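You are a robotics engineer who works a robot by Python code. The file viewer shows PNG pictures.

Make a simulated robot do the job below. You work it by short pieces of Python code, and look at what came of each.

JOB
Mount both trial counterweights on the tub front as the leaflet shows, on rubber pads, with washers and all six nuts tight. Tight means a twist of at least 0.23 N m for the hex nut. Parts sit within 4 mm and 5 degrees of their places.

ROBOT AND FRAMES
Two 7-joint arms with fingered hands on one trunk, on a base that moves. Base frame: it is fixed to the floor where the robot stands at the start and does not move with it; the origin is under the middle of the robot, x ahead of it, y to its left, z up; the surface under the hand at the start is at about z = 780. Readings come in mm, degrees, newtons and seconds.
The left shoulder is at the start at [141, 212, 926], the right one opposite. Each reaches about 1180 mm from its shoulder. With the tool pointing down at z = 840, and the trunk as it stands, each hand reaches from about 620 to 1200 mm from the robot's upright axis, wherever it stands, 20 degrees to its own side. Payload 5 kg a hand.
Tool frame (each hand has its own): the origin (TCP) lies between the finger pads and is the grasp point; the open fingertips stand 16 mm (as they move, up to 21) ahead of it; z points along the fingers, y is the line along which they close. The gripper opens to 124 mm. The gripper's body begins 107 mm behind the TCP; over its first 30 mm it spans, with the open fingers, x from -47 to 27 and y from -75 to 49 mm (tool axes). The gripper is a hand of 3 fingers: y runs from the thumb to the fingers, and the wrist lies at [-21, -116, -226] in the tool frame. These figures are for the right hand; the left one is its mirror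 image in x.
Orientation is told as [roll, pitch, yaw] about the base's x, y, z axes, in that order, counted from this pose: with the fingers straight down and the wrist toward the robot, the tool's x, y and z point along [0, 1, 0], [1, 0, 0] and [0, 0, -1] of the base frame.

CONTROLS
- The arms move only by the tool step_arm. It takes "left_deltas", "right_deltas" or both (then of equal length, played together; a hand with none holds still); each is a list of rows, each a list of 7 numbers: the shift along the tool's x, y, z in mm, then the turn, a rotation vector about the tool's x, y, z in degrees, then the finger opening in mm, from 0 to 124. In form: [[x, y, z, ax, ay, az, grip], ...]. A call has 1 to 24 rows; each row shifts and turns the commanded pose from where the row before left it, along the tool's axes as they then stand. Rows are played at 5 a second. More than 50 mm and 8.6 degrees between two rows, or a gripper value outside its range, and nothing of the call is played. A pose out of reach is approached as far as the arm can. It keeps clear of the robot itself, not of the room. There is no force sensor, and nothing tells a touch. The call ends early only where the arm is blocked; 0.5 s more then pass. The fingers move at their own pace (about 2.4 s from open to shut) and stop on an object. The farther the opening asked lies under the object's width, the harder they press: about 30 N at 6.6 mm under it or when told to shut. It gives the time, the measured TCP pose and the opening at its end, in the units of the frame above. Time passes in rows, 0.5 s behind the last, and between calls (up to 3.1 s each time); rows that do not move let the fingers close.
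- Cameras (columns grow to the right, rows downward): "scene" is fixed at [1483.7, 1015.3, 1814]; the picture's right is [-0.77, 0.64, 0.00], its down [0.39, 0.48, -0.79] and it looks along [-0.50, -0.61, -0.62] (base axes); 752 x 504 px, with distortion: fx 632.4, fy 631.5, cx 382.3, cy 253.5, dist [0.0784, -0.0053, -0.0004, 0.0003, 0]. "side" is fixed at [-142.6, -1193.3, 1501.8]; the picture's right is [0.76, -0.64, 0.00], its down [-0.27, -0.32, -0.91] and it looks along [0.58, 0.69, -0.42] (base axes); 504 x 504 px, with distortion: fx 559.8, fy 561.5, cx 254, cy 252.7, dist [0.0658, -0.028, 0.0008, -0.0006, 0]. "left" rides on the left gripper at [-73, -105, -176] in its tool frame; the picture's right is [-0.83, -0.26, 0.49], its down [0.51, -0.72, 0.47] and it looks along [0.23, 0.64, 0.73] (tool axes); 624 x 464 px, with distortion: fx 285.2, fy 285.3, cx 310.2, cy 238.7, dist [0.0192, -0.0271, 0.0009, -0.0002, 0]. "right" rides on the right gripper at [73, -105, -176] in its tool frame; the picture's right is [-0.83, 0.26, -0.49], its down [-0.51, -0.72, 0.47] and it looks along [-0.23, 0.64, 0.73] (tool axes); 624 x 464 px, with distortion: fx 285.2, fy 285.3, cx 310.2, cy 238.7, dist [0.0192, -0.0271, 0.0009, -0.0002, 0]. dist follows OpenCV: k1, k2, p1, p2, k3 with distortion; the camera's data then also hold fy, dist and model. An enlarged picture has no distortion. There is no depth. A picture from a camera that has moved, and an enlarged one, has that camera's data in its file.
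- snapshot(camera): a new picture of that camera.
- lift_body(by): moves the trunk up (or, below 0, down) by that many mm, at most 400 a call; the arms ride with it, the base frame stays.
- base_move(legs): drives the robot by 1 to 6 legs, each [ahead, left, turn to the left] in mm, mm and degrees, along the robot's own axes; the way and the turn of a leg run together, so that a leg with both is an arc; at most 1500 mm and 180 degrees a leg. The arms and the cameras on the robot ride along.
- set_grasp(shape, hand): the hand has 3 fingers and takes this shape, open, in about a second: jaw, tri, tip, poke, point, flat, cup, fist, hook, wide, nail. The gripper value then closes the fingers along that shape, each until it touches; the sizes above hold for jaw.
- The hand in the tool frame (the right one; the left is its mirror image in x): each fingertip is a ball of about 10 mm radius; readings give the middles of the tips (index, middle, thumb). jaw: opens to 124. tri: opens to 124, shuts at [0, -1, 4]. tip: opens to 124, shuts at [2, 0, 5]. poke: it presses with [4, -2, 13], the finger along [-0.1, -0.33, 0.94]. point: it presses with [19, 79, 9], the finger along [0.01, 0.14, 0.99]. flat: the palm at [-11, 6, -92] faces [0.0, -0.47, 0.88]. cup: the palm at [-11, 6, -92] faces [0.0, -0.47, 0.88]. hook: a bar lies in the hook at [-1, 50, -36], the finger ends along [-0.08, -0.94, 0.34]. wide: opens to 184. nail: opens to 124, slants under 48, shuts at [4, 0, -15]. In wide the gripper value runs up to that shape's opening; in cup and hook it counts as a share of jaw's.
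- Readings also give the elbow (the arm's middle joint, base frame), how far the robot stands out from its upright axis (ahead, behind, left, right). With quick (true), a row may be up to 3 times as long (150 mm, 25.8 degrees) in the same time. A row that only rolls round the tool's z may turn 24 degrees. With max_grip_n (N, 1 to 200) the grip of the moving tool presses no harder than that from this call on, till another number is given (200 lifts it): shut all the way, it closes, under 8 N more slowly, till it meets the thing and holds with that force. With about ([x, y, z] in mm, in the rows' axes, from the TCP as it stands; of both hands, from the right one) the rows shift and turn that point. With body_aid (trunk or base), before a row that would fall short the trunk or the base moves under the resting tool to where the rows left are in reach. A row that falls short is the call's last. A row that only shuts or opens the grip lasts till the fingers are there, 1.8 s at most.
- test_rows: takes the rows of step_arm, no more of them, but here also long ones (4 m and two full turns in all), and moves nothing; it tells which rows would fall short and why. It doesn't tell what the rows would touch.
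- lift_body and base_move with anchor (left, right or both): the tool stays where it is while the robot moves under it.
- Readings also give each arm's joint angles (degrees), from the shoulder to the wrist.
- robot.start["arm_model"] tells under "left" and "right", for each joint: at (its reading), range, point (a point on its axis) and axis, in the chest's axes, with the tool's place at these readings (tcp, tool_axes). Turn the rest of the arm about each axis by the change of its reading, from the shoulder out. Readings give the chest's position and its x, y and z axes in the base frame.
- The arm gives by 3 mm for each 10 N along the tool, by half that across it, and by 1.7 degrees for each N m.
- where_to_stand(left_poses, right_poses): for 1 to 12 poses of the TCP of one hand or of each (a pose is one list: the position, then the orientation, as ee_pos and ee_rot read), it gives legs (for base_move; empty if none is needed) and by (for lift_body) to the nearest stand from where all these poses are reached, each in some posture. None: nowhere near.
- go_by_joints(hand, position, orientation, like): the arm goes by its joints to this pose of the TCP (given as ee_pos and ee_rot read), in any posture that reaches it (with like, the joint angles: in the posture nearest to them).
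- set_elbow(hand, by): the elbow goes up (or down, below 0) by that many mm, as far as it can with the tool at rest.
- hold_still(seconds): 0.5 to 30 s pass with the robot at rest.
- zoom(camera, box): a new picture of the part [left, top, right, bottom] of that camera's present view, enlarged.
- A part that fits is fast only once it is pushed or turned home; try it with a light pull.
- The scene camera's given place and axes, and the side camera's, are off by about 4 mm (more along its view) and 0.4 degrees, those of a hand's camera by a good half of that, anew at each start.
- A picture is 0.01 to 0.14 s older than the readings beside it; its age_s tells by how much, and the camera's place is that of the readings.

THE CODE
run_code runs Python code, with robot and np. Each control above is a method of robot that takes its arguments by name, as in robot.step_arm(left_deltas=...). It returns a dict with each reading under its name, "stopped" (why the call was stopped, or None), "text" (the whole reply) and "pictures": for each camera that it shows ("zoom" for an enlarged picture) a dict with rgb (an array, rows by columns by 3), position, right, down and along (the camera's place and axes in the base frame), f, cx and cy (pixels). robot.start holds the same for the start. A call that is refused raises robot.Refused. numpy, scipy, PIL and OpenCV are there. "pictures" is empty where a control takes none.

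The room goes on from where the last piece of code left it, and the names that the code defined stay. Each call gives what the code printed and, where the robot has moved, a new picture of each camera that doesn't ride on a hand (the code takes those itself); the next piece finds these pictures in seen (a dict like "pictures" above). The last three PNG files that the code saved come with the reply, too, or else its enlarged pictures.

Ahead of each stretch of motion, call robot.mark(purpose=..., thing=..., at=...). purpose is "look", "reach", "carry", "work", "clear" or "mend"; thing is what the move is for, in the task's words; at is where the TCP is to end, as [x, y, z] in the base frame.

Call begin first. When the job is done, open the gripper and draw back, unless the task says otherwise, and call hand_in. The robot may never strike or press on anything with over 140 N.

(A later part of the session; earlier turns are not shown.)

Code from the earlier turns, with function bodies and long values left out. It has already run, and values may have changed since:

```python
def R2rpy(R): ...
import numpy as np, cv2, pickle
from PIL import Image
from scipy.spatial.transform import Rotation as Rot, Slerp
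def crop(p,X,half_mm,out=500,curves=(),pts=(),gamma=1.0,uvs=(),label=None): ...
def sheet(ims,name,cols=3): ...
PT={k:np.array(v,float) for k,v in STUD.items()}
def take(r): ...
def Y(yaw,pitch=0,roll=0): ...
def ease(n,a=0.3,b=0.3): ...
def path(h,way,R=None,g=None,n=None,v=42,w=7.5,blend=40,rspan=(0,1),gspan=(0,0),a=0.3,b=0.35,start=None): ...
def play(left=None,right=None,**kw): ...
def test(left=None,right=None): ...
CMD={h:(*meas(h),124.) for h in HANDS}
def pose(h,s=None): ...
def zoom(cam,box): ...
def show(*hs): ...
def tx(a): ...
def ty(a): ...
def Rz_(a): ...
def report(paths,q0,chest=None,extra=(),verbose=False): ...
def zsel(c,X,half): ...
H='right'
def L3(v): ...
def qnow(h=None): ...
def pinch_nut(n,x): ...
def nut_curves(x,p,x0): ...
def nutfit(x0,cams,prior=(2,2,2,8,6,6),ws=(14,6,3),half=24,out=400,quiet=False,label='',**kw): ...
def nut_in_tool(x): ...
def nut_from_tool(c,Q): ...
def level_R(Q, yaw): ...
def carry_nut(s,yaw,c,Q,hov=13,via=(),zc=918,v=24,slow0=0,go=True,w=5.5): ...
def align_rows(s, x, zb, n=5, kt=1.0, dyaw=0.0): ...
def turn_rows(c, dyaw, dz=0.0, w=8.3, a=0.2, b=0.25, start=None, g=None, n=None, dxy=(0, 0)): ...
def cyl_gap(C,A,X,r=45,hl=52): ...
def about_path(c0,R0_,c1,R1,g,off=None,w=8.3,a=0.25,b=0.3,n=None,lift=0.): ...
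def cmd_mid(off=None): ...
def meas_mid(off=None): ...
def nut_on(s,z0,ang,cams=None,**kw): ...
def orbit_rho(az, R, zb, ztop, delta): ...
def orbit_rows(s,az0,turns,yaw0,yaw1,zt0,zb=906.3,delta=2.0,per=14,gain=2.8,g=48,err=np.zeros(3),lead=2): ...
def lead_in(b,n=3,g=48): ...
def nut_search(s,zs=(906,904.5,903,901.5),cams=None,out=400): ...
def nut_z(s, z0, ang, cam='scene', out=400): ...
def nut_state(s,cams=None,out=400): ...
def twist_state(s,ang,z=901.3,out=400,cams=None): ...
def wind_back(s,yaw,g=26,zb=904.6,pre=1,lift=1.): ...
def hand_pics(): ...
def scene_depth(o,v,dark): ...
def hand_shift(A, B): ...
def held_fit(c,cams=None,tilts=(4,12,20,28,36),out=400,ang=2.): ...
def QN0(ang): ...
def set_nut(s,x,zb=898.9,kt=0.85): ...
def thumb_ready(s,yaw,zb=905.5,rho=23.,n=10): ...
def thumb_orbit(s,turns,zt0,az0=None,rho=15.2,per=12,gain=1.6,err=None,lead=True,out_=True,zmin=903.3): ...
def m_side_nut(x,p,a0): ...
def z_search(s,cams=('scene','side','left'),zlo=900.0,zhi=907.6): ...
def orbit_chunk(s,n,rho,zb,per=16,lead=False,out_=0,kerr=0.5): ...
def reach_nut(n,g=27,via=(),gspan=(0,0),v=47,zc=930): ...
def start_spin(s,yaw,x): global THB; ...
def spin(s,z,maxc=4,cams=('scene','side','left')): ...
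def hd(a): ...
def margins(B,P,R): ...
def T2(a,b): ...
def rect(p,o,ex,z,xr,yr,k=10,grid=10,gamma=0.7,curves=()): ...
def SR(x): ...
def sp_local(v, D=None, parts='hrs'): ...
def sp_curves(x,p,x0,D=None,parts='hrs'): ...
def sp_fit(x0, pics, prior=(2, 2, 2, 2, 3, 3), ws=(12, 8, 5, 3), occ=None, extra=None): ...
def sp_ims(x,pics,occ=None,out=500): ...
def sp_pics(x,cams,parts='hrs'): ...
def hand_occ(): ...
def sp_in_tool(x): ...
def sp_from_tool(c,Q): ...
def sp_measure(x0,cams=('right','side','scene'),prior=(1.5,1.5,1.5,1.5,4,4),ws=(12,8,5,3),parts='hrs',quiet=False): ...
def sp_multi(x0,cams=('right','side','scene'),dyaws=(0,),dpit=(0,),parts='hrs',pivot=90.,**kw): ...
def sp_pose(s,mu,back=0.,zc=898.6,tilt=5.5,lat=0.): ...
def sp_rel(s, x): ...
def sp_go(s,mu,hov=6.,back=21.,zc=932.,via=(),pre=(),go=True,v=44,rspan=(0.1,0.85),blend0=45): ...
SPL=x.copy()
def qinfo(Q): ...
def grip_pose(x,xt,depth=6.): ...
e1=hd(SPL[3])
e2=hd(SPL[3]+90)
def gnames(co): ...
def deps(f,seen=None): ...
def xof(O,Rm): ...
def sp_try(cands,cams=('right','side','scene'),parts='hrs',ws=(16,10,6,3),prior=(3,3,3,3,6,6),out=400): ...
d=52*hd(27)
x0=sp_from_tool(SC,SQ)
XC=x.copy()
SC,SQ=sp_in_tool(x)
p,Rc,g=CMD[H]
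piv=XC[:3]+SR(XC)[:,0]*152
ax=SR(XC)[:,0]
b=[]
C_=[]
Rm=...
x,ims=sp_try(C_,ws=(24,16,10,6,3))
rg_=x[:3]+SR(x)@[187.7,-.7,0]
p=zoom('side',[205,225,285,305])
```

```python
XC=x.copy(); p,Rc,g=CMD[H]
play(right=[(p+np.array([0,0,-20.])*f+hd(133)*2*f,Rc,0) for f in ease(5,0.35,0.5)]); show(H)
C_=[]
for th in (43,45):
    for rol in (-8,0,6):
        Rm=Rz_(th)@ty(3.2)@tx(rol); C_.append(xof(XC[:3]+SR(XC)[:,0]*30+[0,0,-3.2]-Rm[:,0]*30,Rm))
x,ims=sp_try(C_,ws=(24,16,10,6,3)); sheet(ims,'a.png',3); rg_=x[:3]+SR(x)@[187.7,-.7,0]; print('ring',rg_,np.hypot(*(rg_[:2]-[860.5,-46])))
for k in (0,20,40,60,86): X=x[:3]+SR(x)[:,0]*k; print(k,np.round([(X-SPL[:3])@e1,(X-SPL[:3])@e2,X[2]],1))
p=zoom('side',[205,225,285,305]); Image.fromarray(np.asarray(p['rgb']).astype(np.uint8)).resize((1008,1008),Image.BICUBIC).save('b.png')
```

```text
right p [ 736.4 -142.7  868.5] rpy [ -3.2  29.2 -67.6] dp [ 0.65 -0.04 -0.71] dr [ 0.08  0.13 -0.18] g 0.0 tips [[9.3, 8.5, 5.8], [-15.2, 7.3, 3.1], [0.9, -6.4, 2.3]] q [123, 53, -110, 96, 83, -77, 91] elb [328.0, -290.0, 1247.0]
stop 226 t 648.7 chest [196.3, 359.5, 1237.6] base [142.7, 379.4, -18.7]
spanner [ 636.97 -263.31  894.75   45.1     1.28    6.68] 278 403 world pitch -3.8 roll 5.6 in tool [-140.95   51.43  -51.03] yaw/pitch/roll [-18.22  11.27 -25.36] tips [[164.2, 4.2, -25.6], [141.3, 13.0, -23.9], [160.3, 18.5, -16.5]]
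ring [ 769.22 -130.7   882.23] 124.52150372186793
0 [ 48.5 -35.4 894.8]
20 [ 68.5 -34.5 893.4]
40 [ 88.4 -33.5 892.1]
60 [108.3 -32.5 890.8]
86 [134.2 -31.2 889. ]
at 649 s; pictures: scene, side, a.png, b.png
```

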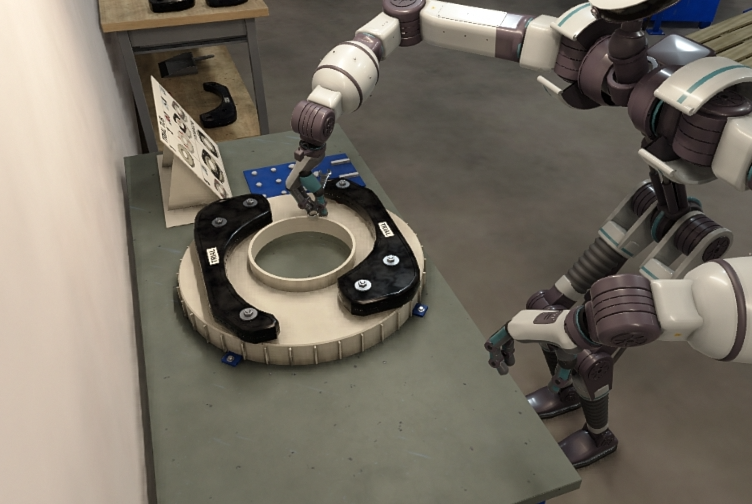

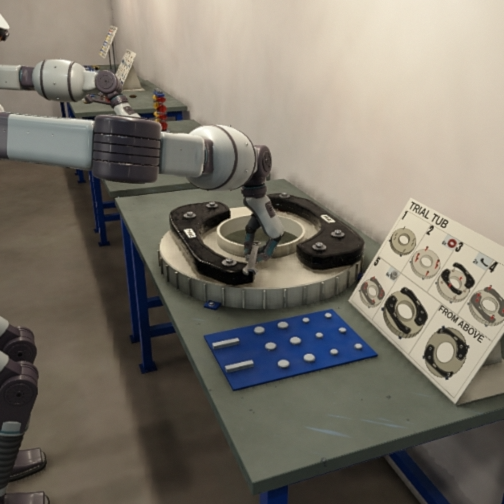

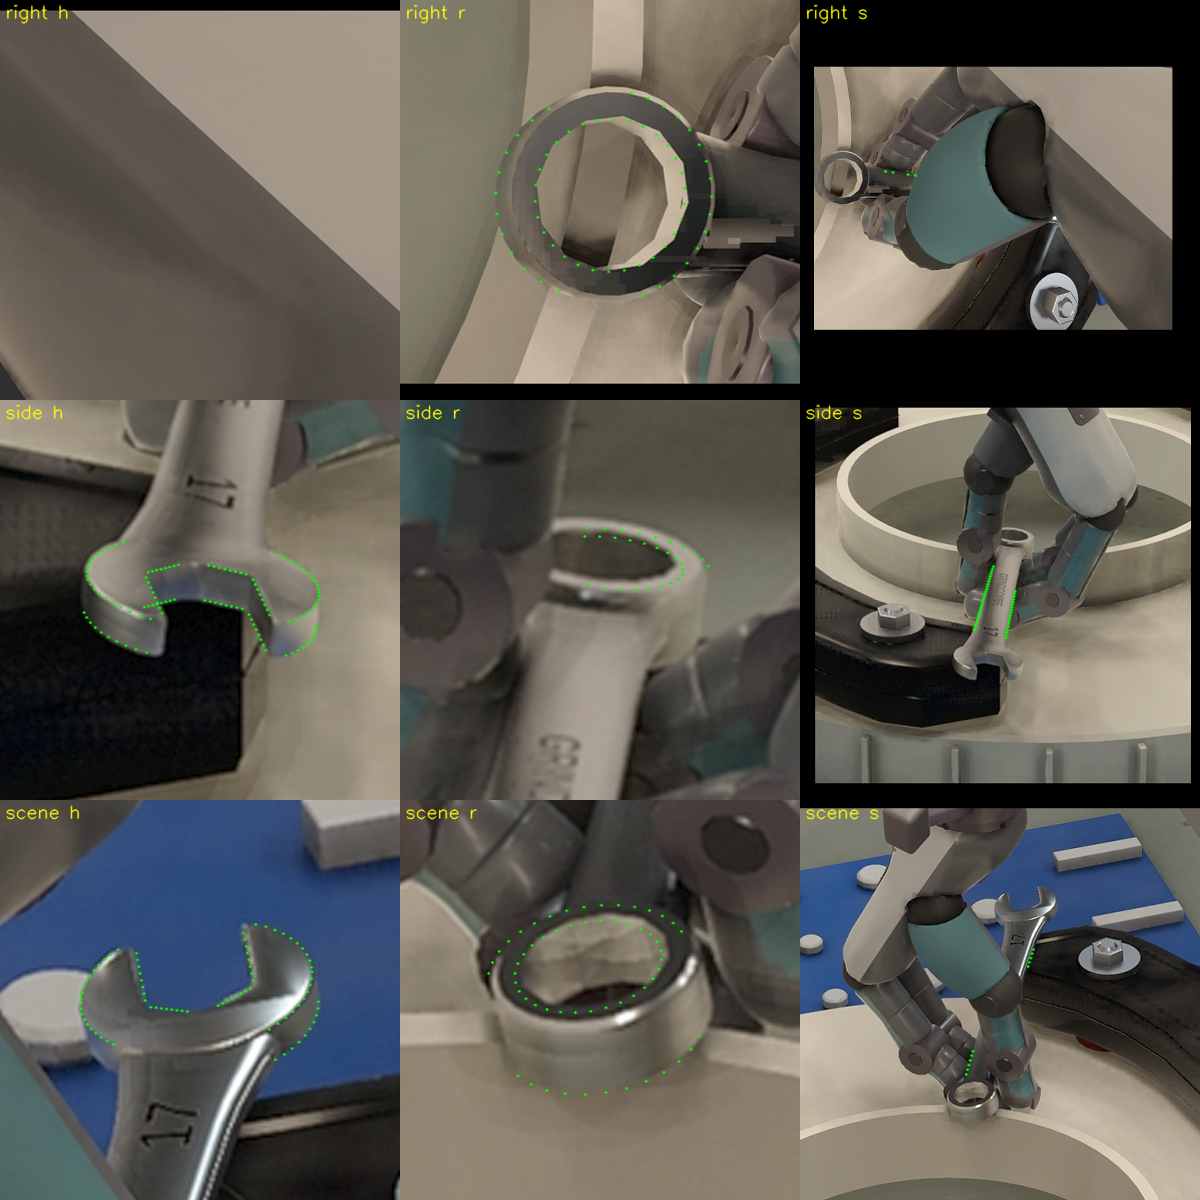

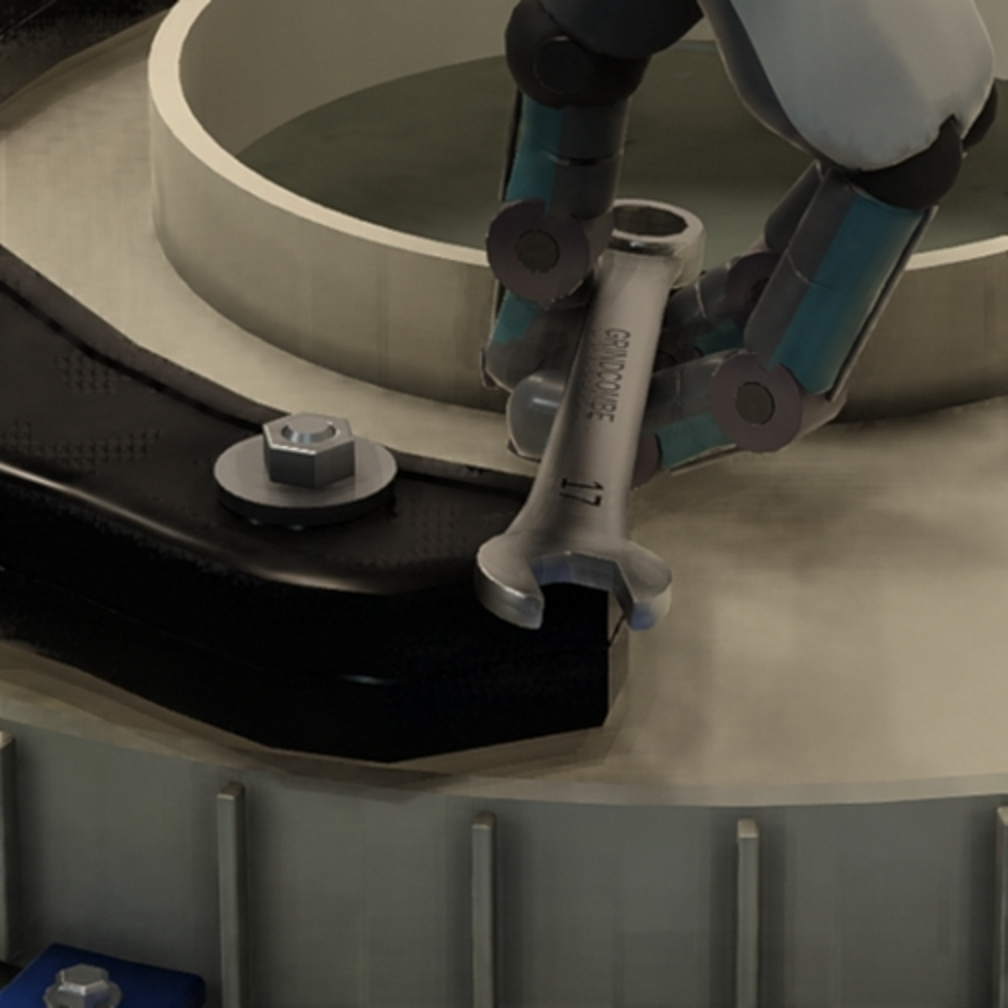

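```python
XB=x.copy(); p,Rc,g=CMD[H]; e=pose(H)[0]-p; Rs=SR(XB); piv=XB[:3]+Rs[:,0]*158-e; cb=(piv-p)@Rc; print('bar in tool',cb)
R1=Y(XB[3]-90-3); r=Rot.from_matrix(R1@Rc.T).as_rotvec(); print(np.degrees(np.linalg.norm(r)))
b=[]
for f,dz,dx in zip([0.06,0.2,0.4,0.61,0.8,0.94,1,1,1,1],[0,0,1,4,11,23,37,48,54,56],[0,0,0,0,-2,-8,-22,-44,-62,-70]):
    Q=Rot.from_rotvec(r*f).as_matrix()@Rc; c=cb*np.array([1,1-f,1]); b.append((piv-Q@c+[0,0,dz]+hd(XB[3])*dx,Q,46 if dz<30 else 90))
print(report({H:b},{H:qnow()}),test(right=b),np.round([q[0] for q in b]).tolist())
robot.mark(purpose='mend',thing='spanner',at=L3(b[-1][0])); play(right=b); show(H)
x,ims=sp_try([XB]); sheet(ims,'a.png',3); print(x-XB)
```

```text
bar in tool [  6.22   3.06 -20.14]
34.57247537274143
 | right margin 27 (j4) room 149 dq 7.6 err 0.0 end [130, 67, -115, 117, 49, -71, 90] every row is in reach
right fingertips at the last pose, as now bent (base frame): [[705.0, -205.0, 916.0], [686.0, -221.0, 918.0], [689.0, -200.0, 919.0]] [[736.0, -143.0, 869.0], [737.0, -145.0, 868.0], [738.0, -148.0, 867.0], [739.0, -151.0, 869.0], [739.0, -154.0, 876.0], [736.0, -160.0, 888.0], [727.0, -171.0, 902.0], [712.0, -187.0, 913.0], [699.0, -199.0, 919.0], [693.0, -205.0, 921.0]]
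right p [ 693.4 -204.8  920.4] rpy [  0.1   0.1 -47.6] dp [ 0.21  0.16 -0.47] dr [0.17 0.   0.32] g 90.3 tips [[9.1, 54.3, 4.9], [-15.9, 54.5, 4.6], [-0.1, -54.7, 4.3]] q [127, 67, -112, 117, 49, -72, 89] elb [211.0, -321.0, 1254.0]
stop 227 t 651.2 chest [196.3, 360.8, 1243.7] base [142.7, 379.4, -18.7]
spanner [ 637.66 -263.41  894.33   45.48    1.76    6.63] 424 531 world pitch -3.4 roll 6.0 in tool [-80.73   5.7   25.87] yaw/pitch/roll [-3.23  3.51  5.66] tips [[85.5, -50.6, 31.6], [60.6, -49.5, 30.2], [82.4, 58.2, 20.8]]
[ 0.69 -0.1  -0.42  0.37  0.49 -0.05]
at 651 s; pictures: scene, side, a.png
```

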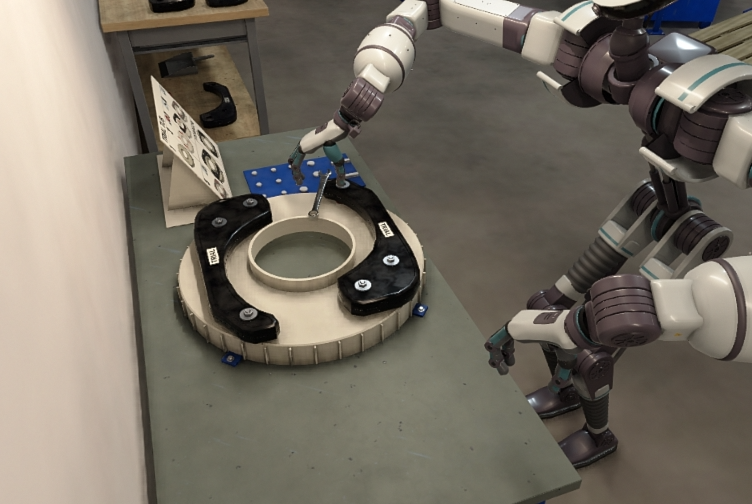

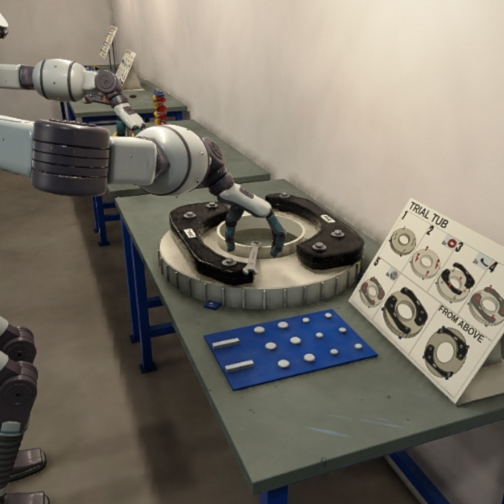

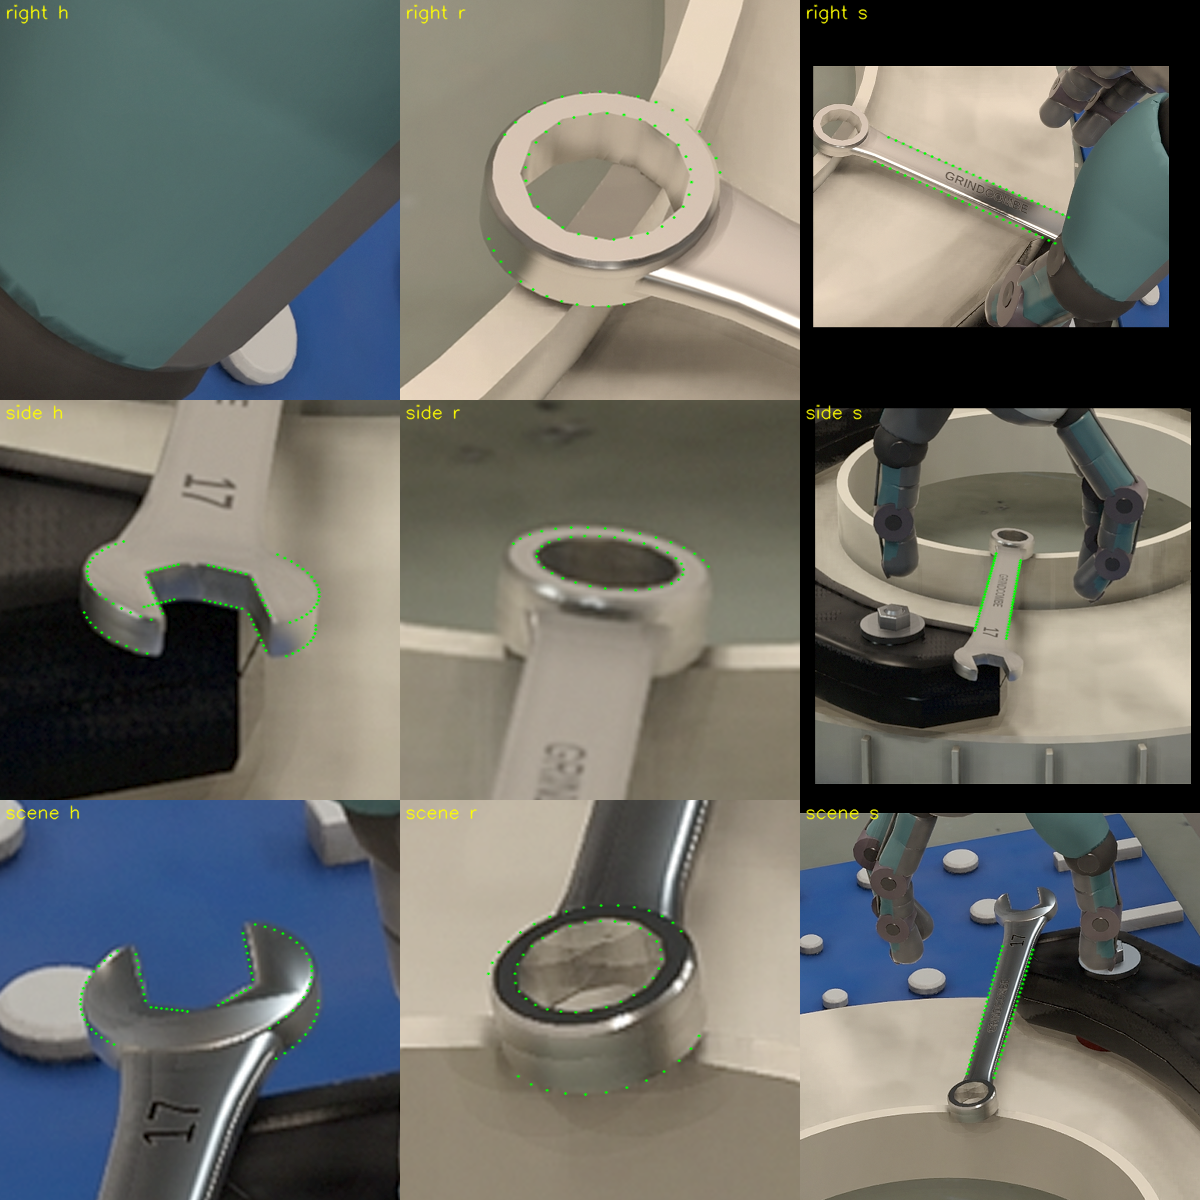

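```python
XB=x.copy()
robot.mark(purpose='reach',thing='spanner',at=L3(XB[:3]+SR(XB)[:,0]*84-[0,0,10]))
r=take(robot.set_grasp(shape='nail',hand=H)); CMD[H]=(CMD[H][0],CMD[H][1],124)
QN=tx(1.2)@np.diag([1.,-1,-1])@Rz_(4.3); print(qinfo(QN)); NPT=np.array([4.2,-1.2,-9.6])
def nail_pose(x,xt=84.,droll=-1.5):
    Rs=SR(x)@tx(droll); Rh=Rs@QN.T; G=np.array(x[:3])+Rs@np.array([xt,1.91-1.77*(xt-42)/123,0]); return G-Rh@NPT,Rh
t1,R1=nail_pose(XB); print(t1,R2rpy(R1)); p,Rc,g=CMD[H]
t1=t1+hd(XB[3]+90)*1.0
# the tips reach 19 mm below the TCP until the opening is under about 70, so sink slowly at first
fs=[0.0,0.03,0.07,0.12,0.19,0.28,0.42,0.58,0.74,0.86,0.92]; fr=ease(11,0.3,0.5); r_=Rot.from_matrix(R1@Rc.T).as_rotvec()
a=[(p+(t1-p)*np.array([k,k,f]),Rot.from_rotvec(r_*k).as_matrix()@Rc,27) for f,k in zip(fs,fr)]
print(report({H:a},{H:qnow()}),test(right=a)); play(right=a); show(H)
x,ims=sp_try([XB]); Gp=XB[:3]+SR(XB)[:,0]*84
sheet(ims+[crop(zsel(c,Gp,40),Gp,35,400,gamma=.7) for c in ('side','scene',H)],'a.png',4)
```

```text
[-4.3  -0.09  1.2 ]
[ 692.19 -206.23  880.11] [ -3.72   3.   -48.84]
 | right margin 27 (j4) room 152 dq 0.4 err 0.0 end [125, 64, -114, 113, 50, -73, 89] every row is in reach
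right fingertips at the last pose, as now bent (base frame): [[736.0, -256.0, 876.0], [684.0, -211.0, 937.0], [644.0, -150.0, 885.0]]
right p [ 691.8 -205.7  883. ] rpy [ -3.5   3.2 -48.7] dp [ 0.3  -0.15 -0.33] dr [ 0.26 -0.06  0.09] g 28.3 tips [[5.0, 23.7, -14.2], [-13.5, -4.1, -57.2], [3.1, -24.5, -16.0]] q [124, 64, -113, 113, 50, -73, 89] elb [239.0, -317.0, 1244.0]
stop 229 t 654.7 chest [196.3, 360.8, 1243.7] base [142.7, 379.4, -18.7]
spanner [ 637.32 -263.26  894.67   45.2     1.56    6.93] 309 380 world pitch -3.8 roll 6.0 in tool [-79.5    6.71  -7.18] yaw/pitch/roll [-3.9   0.5   2.58] tips [[83.1, -22.3, 8.8], [66.1, 8.6, 50.3], [84.4, 25.9, 8.4]]
at 655 s; pictures: scene, side, a.png
```

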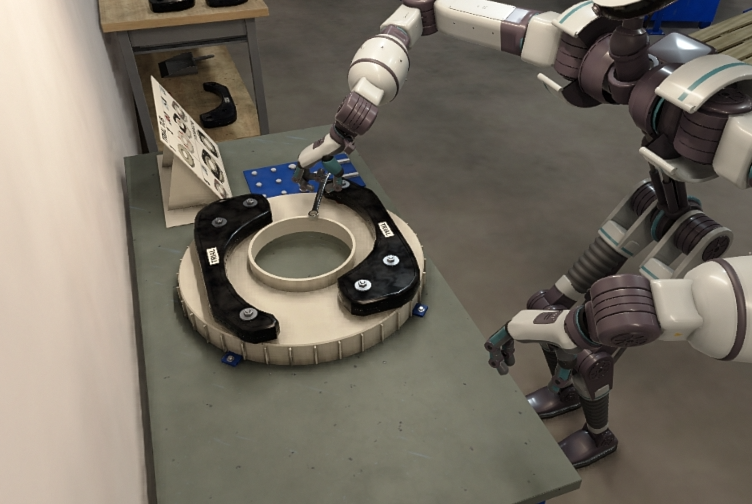

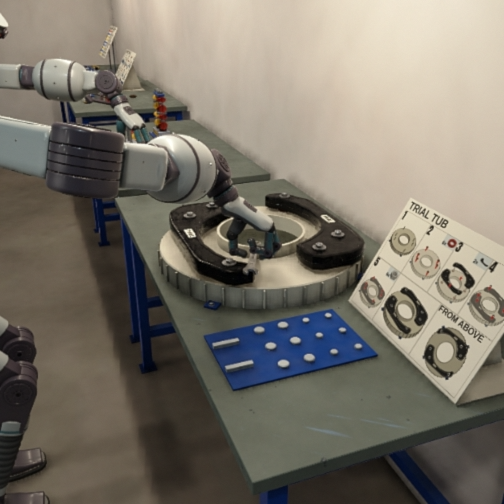

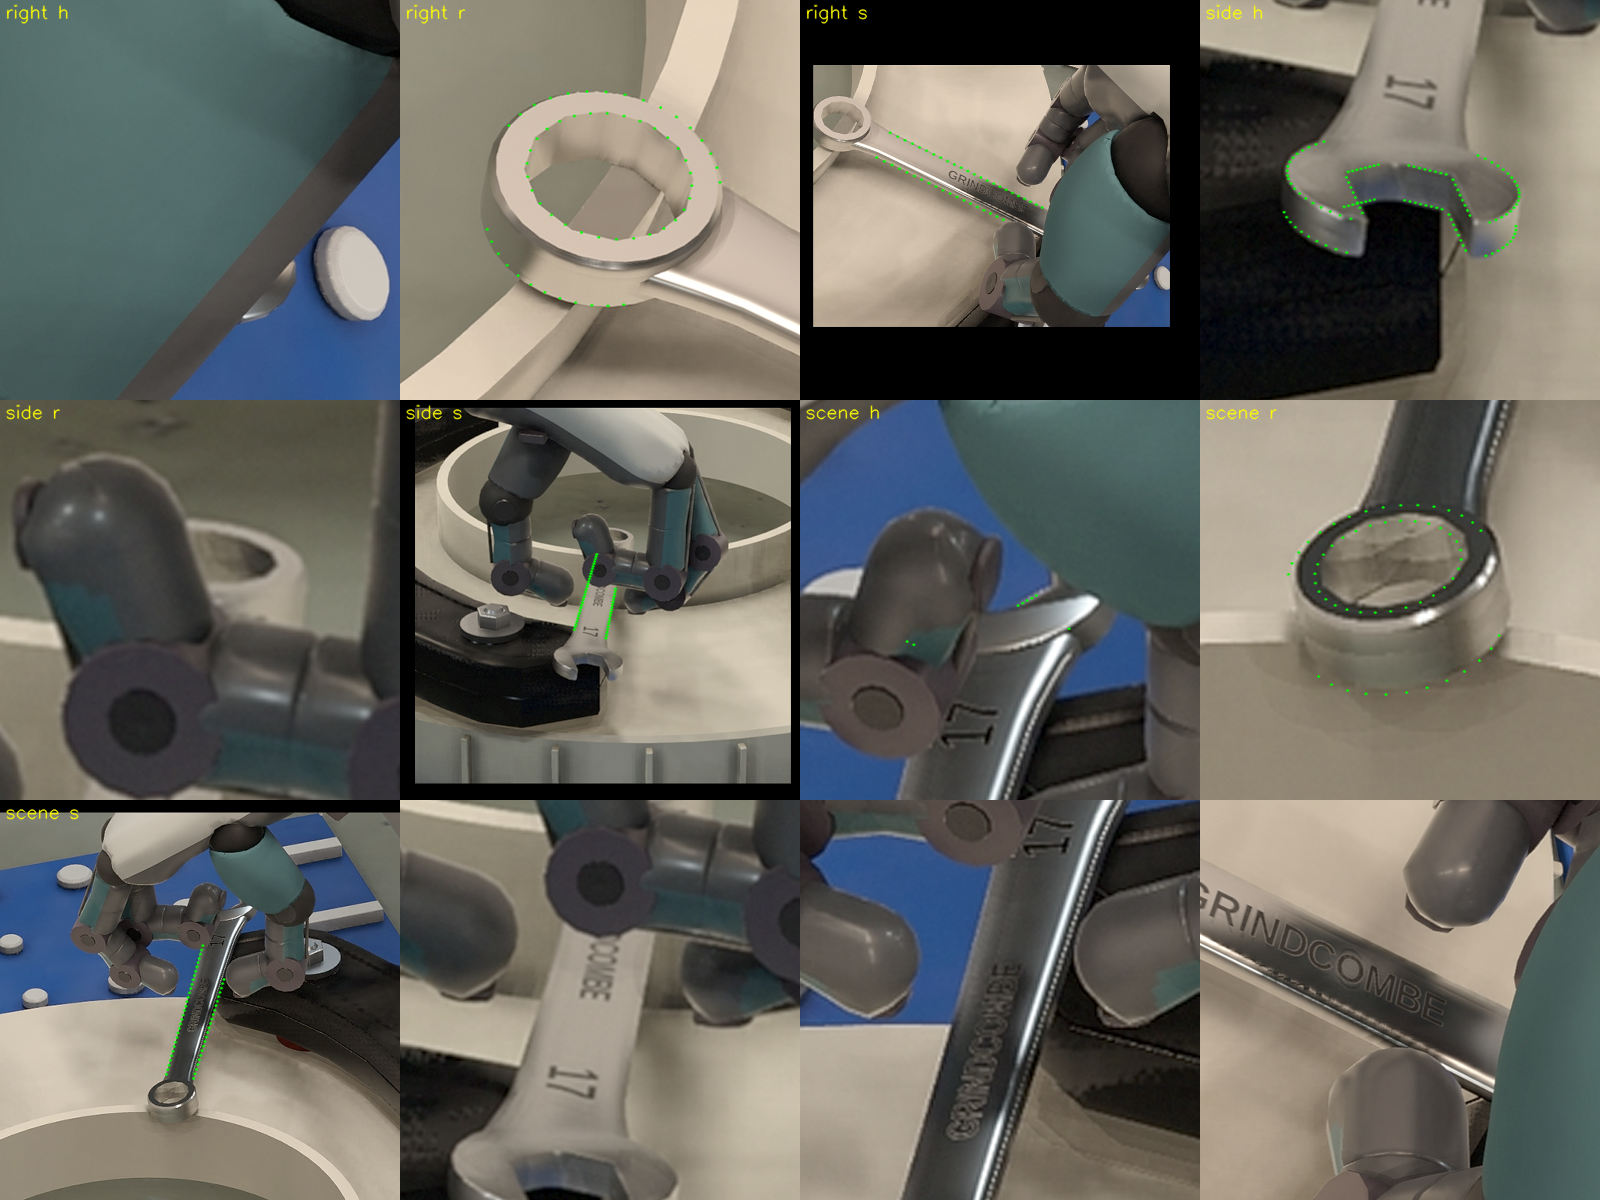

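```python
p,Rc,g=CMD[H]; p2=p+Rc[:,2]*2.8
play(right=[(p2,Rc,27),(p2,Rc,27),(p2,Rc,0),(p2,Rc,0),(p2,Rc,0)],max_grip_n=9); show(H)
x,ims=sp_try([XB,XB+[0,0,0,1.5,0,0],XB+[0,0,0,-1.5,0,0]])
sheet(ims+[crop(zsel(c,Gp,30),Gp,26,400,gamma=.6) for c in ('side','scene',H)],'a.png',4)
```

```text
right p [ 692.5 -205.5  881.5] rpy [ -3.5   3.1 -48.7] dp [1.26 0.05 0.87] dr [ 0.24 -0.13  0.13] g 9.0 tips [[4.5, 14.9, -14.0], [-12.6, -5.4, -67.5], [3.4, -17.6, -16.4]] q [124, 64, -113, 113, 50, -73, 89] elb [239.0, -317.0, 1244.0]
stop 230 t 657.3 chest [196.2, 360.9, 1243.7] base [142.7, 379.4, -18.7]
spanner [ 637.82 -262.45  894.69   46.09    1.26    7.16] 271 357 world pitch -4.1 roll 6.0 in tool [-79.35   5.97  -8.81] yaw/pitch/roll [-4.76  0.87  2.58] tips [[82.7, -15.5, 7.2], [66.6, 8.6, 59.4], [84.3, 17.0, 8.1]]
at 657 s; pictures: scene, side, a.png
```

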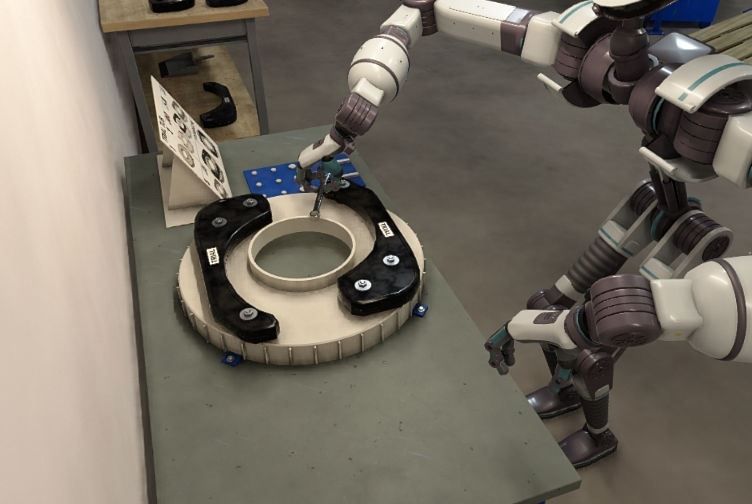

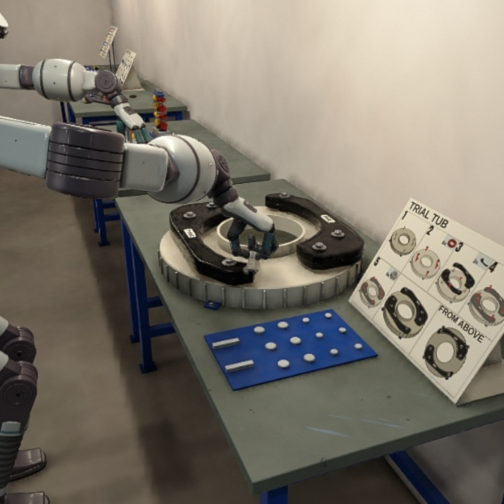

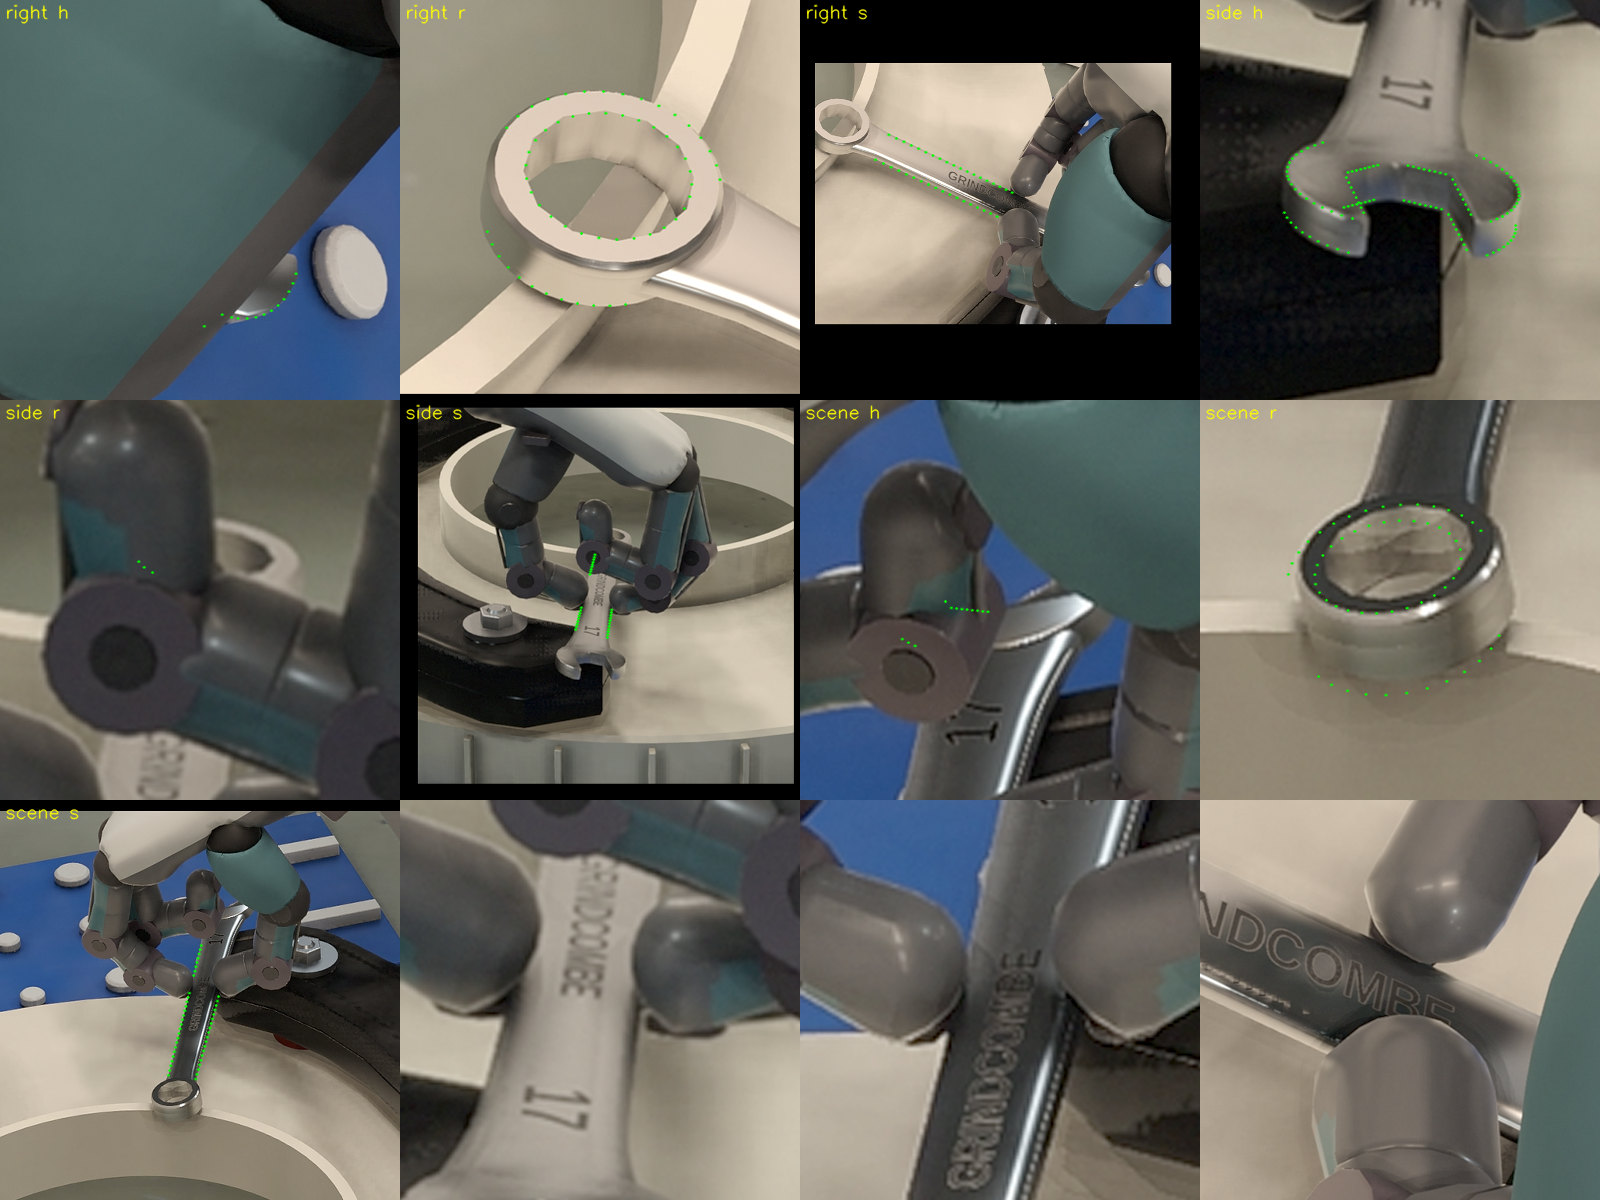

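```python
SC,SQ=sp_in_tool(x); XG=x.copy(); p,Rc,g=CMD[H]; d=hd(XB[3]+90)
robot.mark(purpose='carry',thing='spanner',at=L3(PT['S6']+[75,70,0]))
play(right=[(p+[0,0,z]+d*l,Rc,0) for z,l in ((2.5,0.5),(5.5,3),(8,7),(9,10))]); show(H)
x0=sp_from_tool(SC,SQ); Rm=SR(x0); piv=x0[:3]+Rm[:,0]*84
x,ims=sp_try([xof(piv-(Rm@ty(dp))[:,0]*84,Rm@ty(dp)) for dp in (0,2,-2,4,-4)]); Gp=piv
sheet(ims+[crop(zsel(c,Gp,30),Gp,26,400,gamma=.6) for c in ('side','scene',H)],'a.png',4)
```

```text
right p [ 684.4 -198.6  889. ] rpy [ -3.9   2.9 -48.8] dp [ 0.25 -0.11 -0.59] dr [-0.17  0.08  0.05] g 8.6 tips [[5.4, 13.3, -13.5], [-13.1, -2.5, -71.1], [3.4, -17.6, -16.4]] q [126, 64, -114, 115, 50, -74, 90] elb [233.0, -317.0, 1253.0]
stop 231 t 658.7 chest [195.8, 360.1, 1241.5] base [142.7, 379.4, -18.7]
spanner [ 629.98 -255.48  907.61   46.18   -1.51    9.04] 298 372 world pitch -7.3 roll 5.5 in tool [-79.47   5.98 -13.59] yaw/pitch/roll [-4.91  3.72  1.91] tips [[83.8, -14.3, 5.9], [63.0, 5.2, 61.6], [84.2, 16.7, 7.6]]
at 659 s; pictures: scene, side, a.png
```

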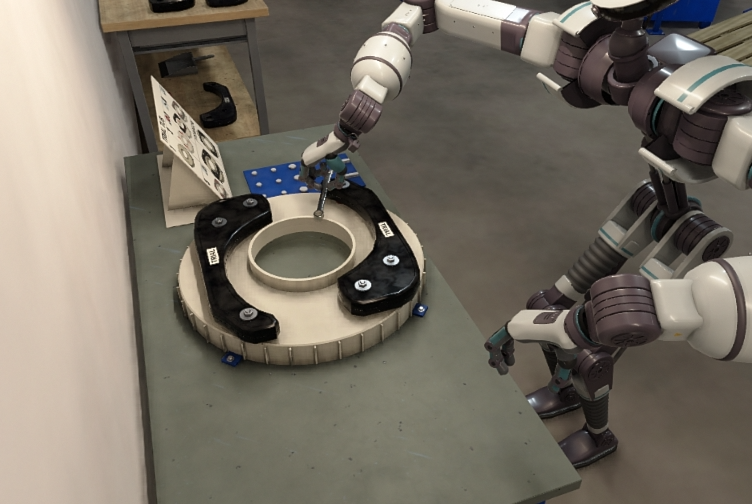

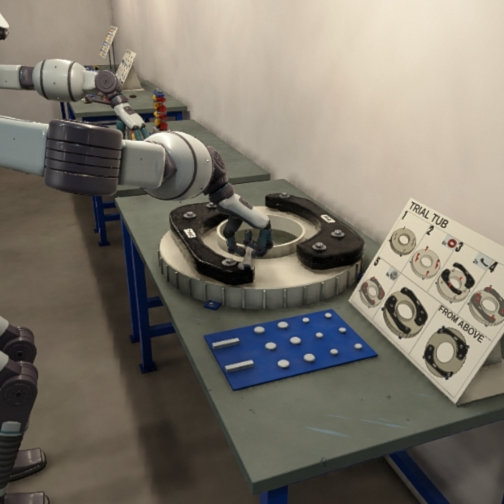

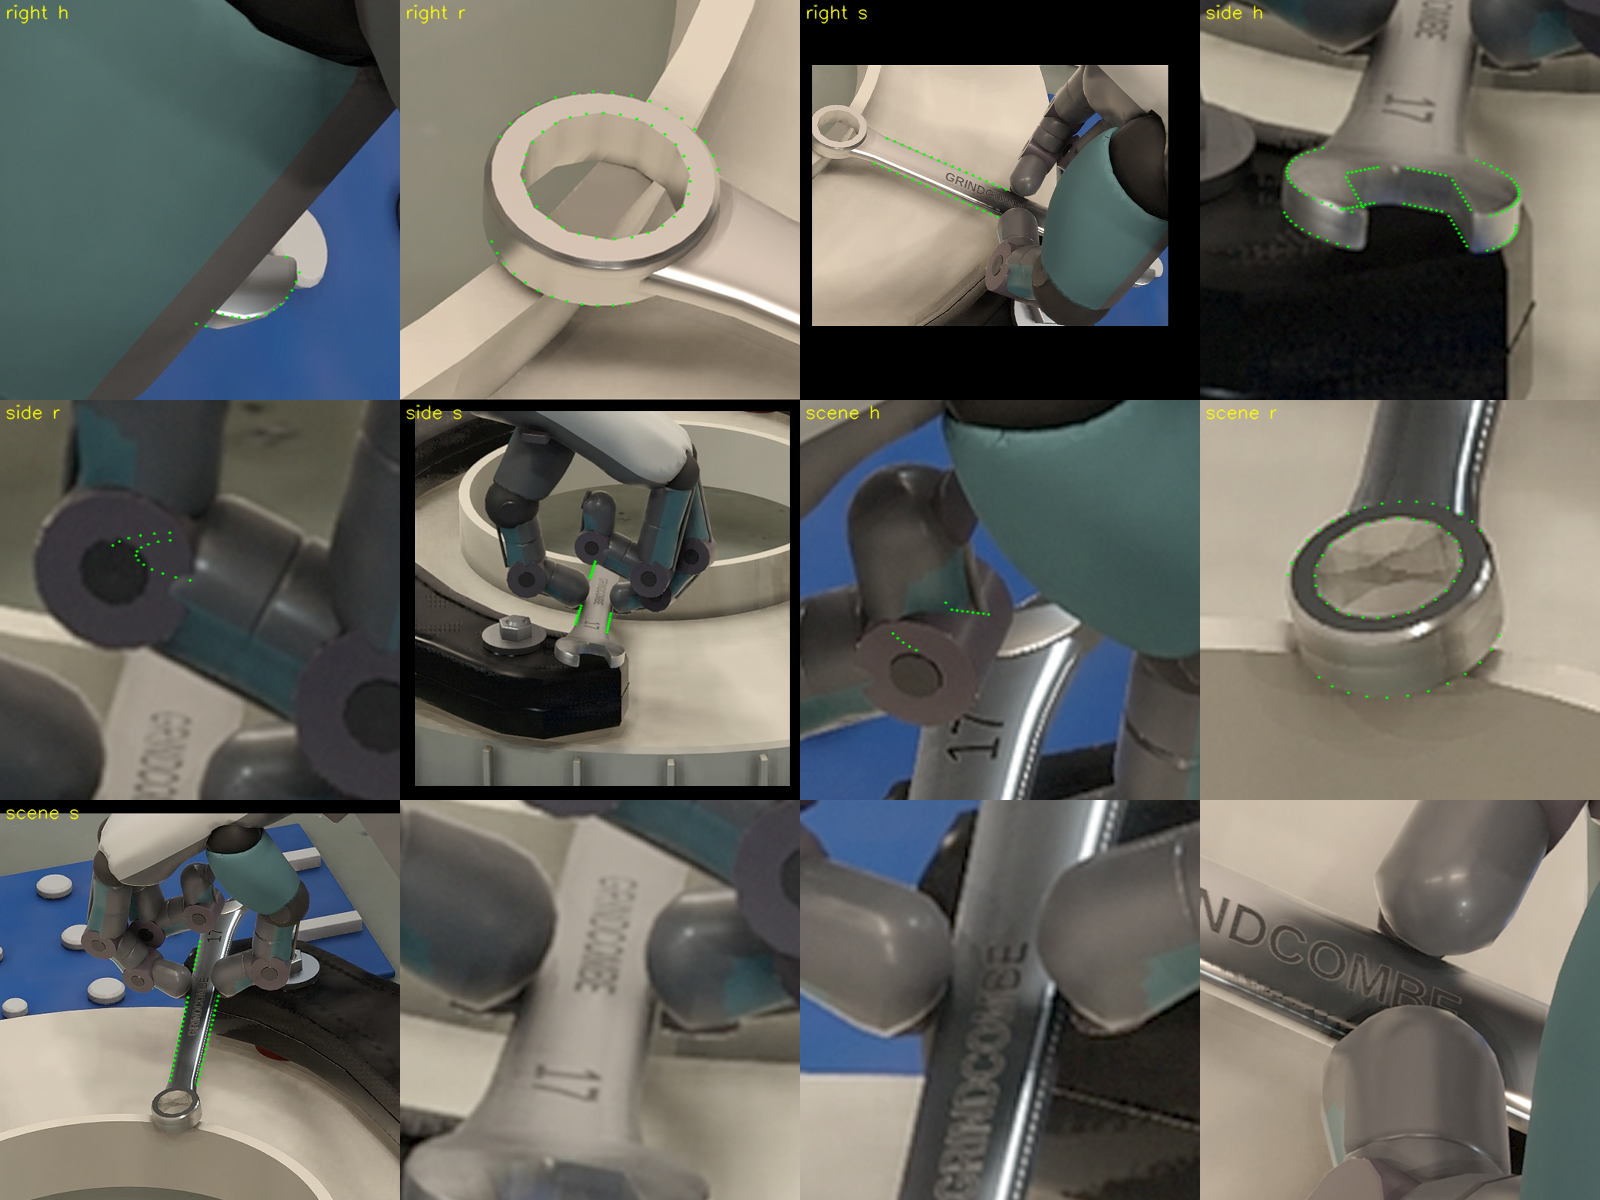

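```python
SC,SQ=sp_in_tool(x); p,Rc,g=CMD[H]; piv=p+Rc@np.array([4.2,-2,-8.3]); ax=hd(x[3]-90); b=[]
for f in ease(4,0.4,0.5):
    Q=Rot.from_rotvec(ax*np.radians(9*f)).as_matrix(); b.append((piv+Q@(p-piv)+np.array([0,0,9.])*f,Q@Rc,0))
play(right=b); show(H)
def sp_track(dps=(0,2.5,-2.5,5,8),dys=(0,),**kw):
    x0=sp_from_tool(SC,SQ); Rm=SR(x0); piv=x0[:3]+Rm[:,0]*84
    return sp_try([xof(piv-(Rz_(dy)@Rm@ty(dp))[:,0]*84,Rz_(dy)@Rm@ty(dp)) for dp in dps for dy in dys],**kw)
x,ims=sp_track(); Gp=x[:3]+SR(x)[:,0]*84; print('ring z',(x[:3]+SR(x)[:,0]*187.7)[2])
sheet(ims+[crop(zsel(c,Gp,30),Gp,26,400,gamma=.6) for c in ('side','scene',H)],'a.png',4)
```

```text
right p [ 685.7 -197.9  898. ] rpy [  5.1   3.8 -48.2] dp [ 0.67 -0.37  0.05] dr [-0.06  0.1   0.16] g 7.8 tips [[6.7, 13.2, -13.8], [-13.1, -2.5, -71.1], [3.4, -17.6, -16.4]] q [125, 69, -112, 116, 51, -66, 91] elb [198.0, -323.0, 1246.0]
stop 232 t 659.9 chest [195.9, 360.0, 1241.5] base [142.7, 379.4, -18.7]
spanner [ 630.9  -255.98  908.99   47.98   -2.17   -0.99] 140 259 world pitch -1.0 roll -2.2 in tool [-78.19   5.94 -18.52] yaw/pitch/roll [-6.08  6.47 -6.08] tips [[83.6, -16.6, 3.2], [59.3, -4.1, 59.5], [83.3, 14.0, 8.7]]
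ring z 905.8720799356696
at 660 s; pictures: scene, side, a.png
```

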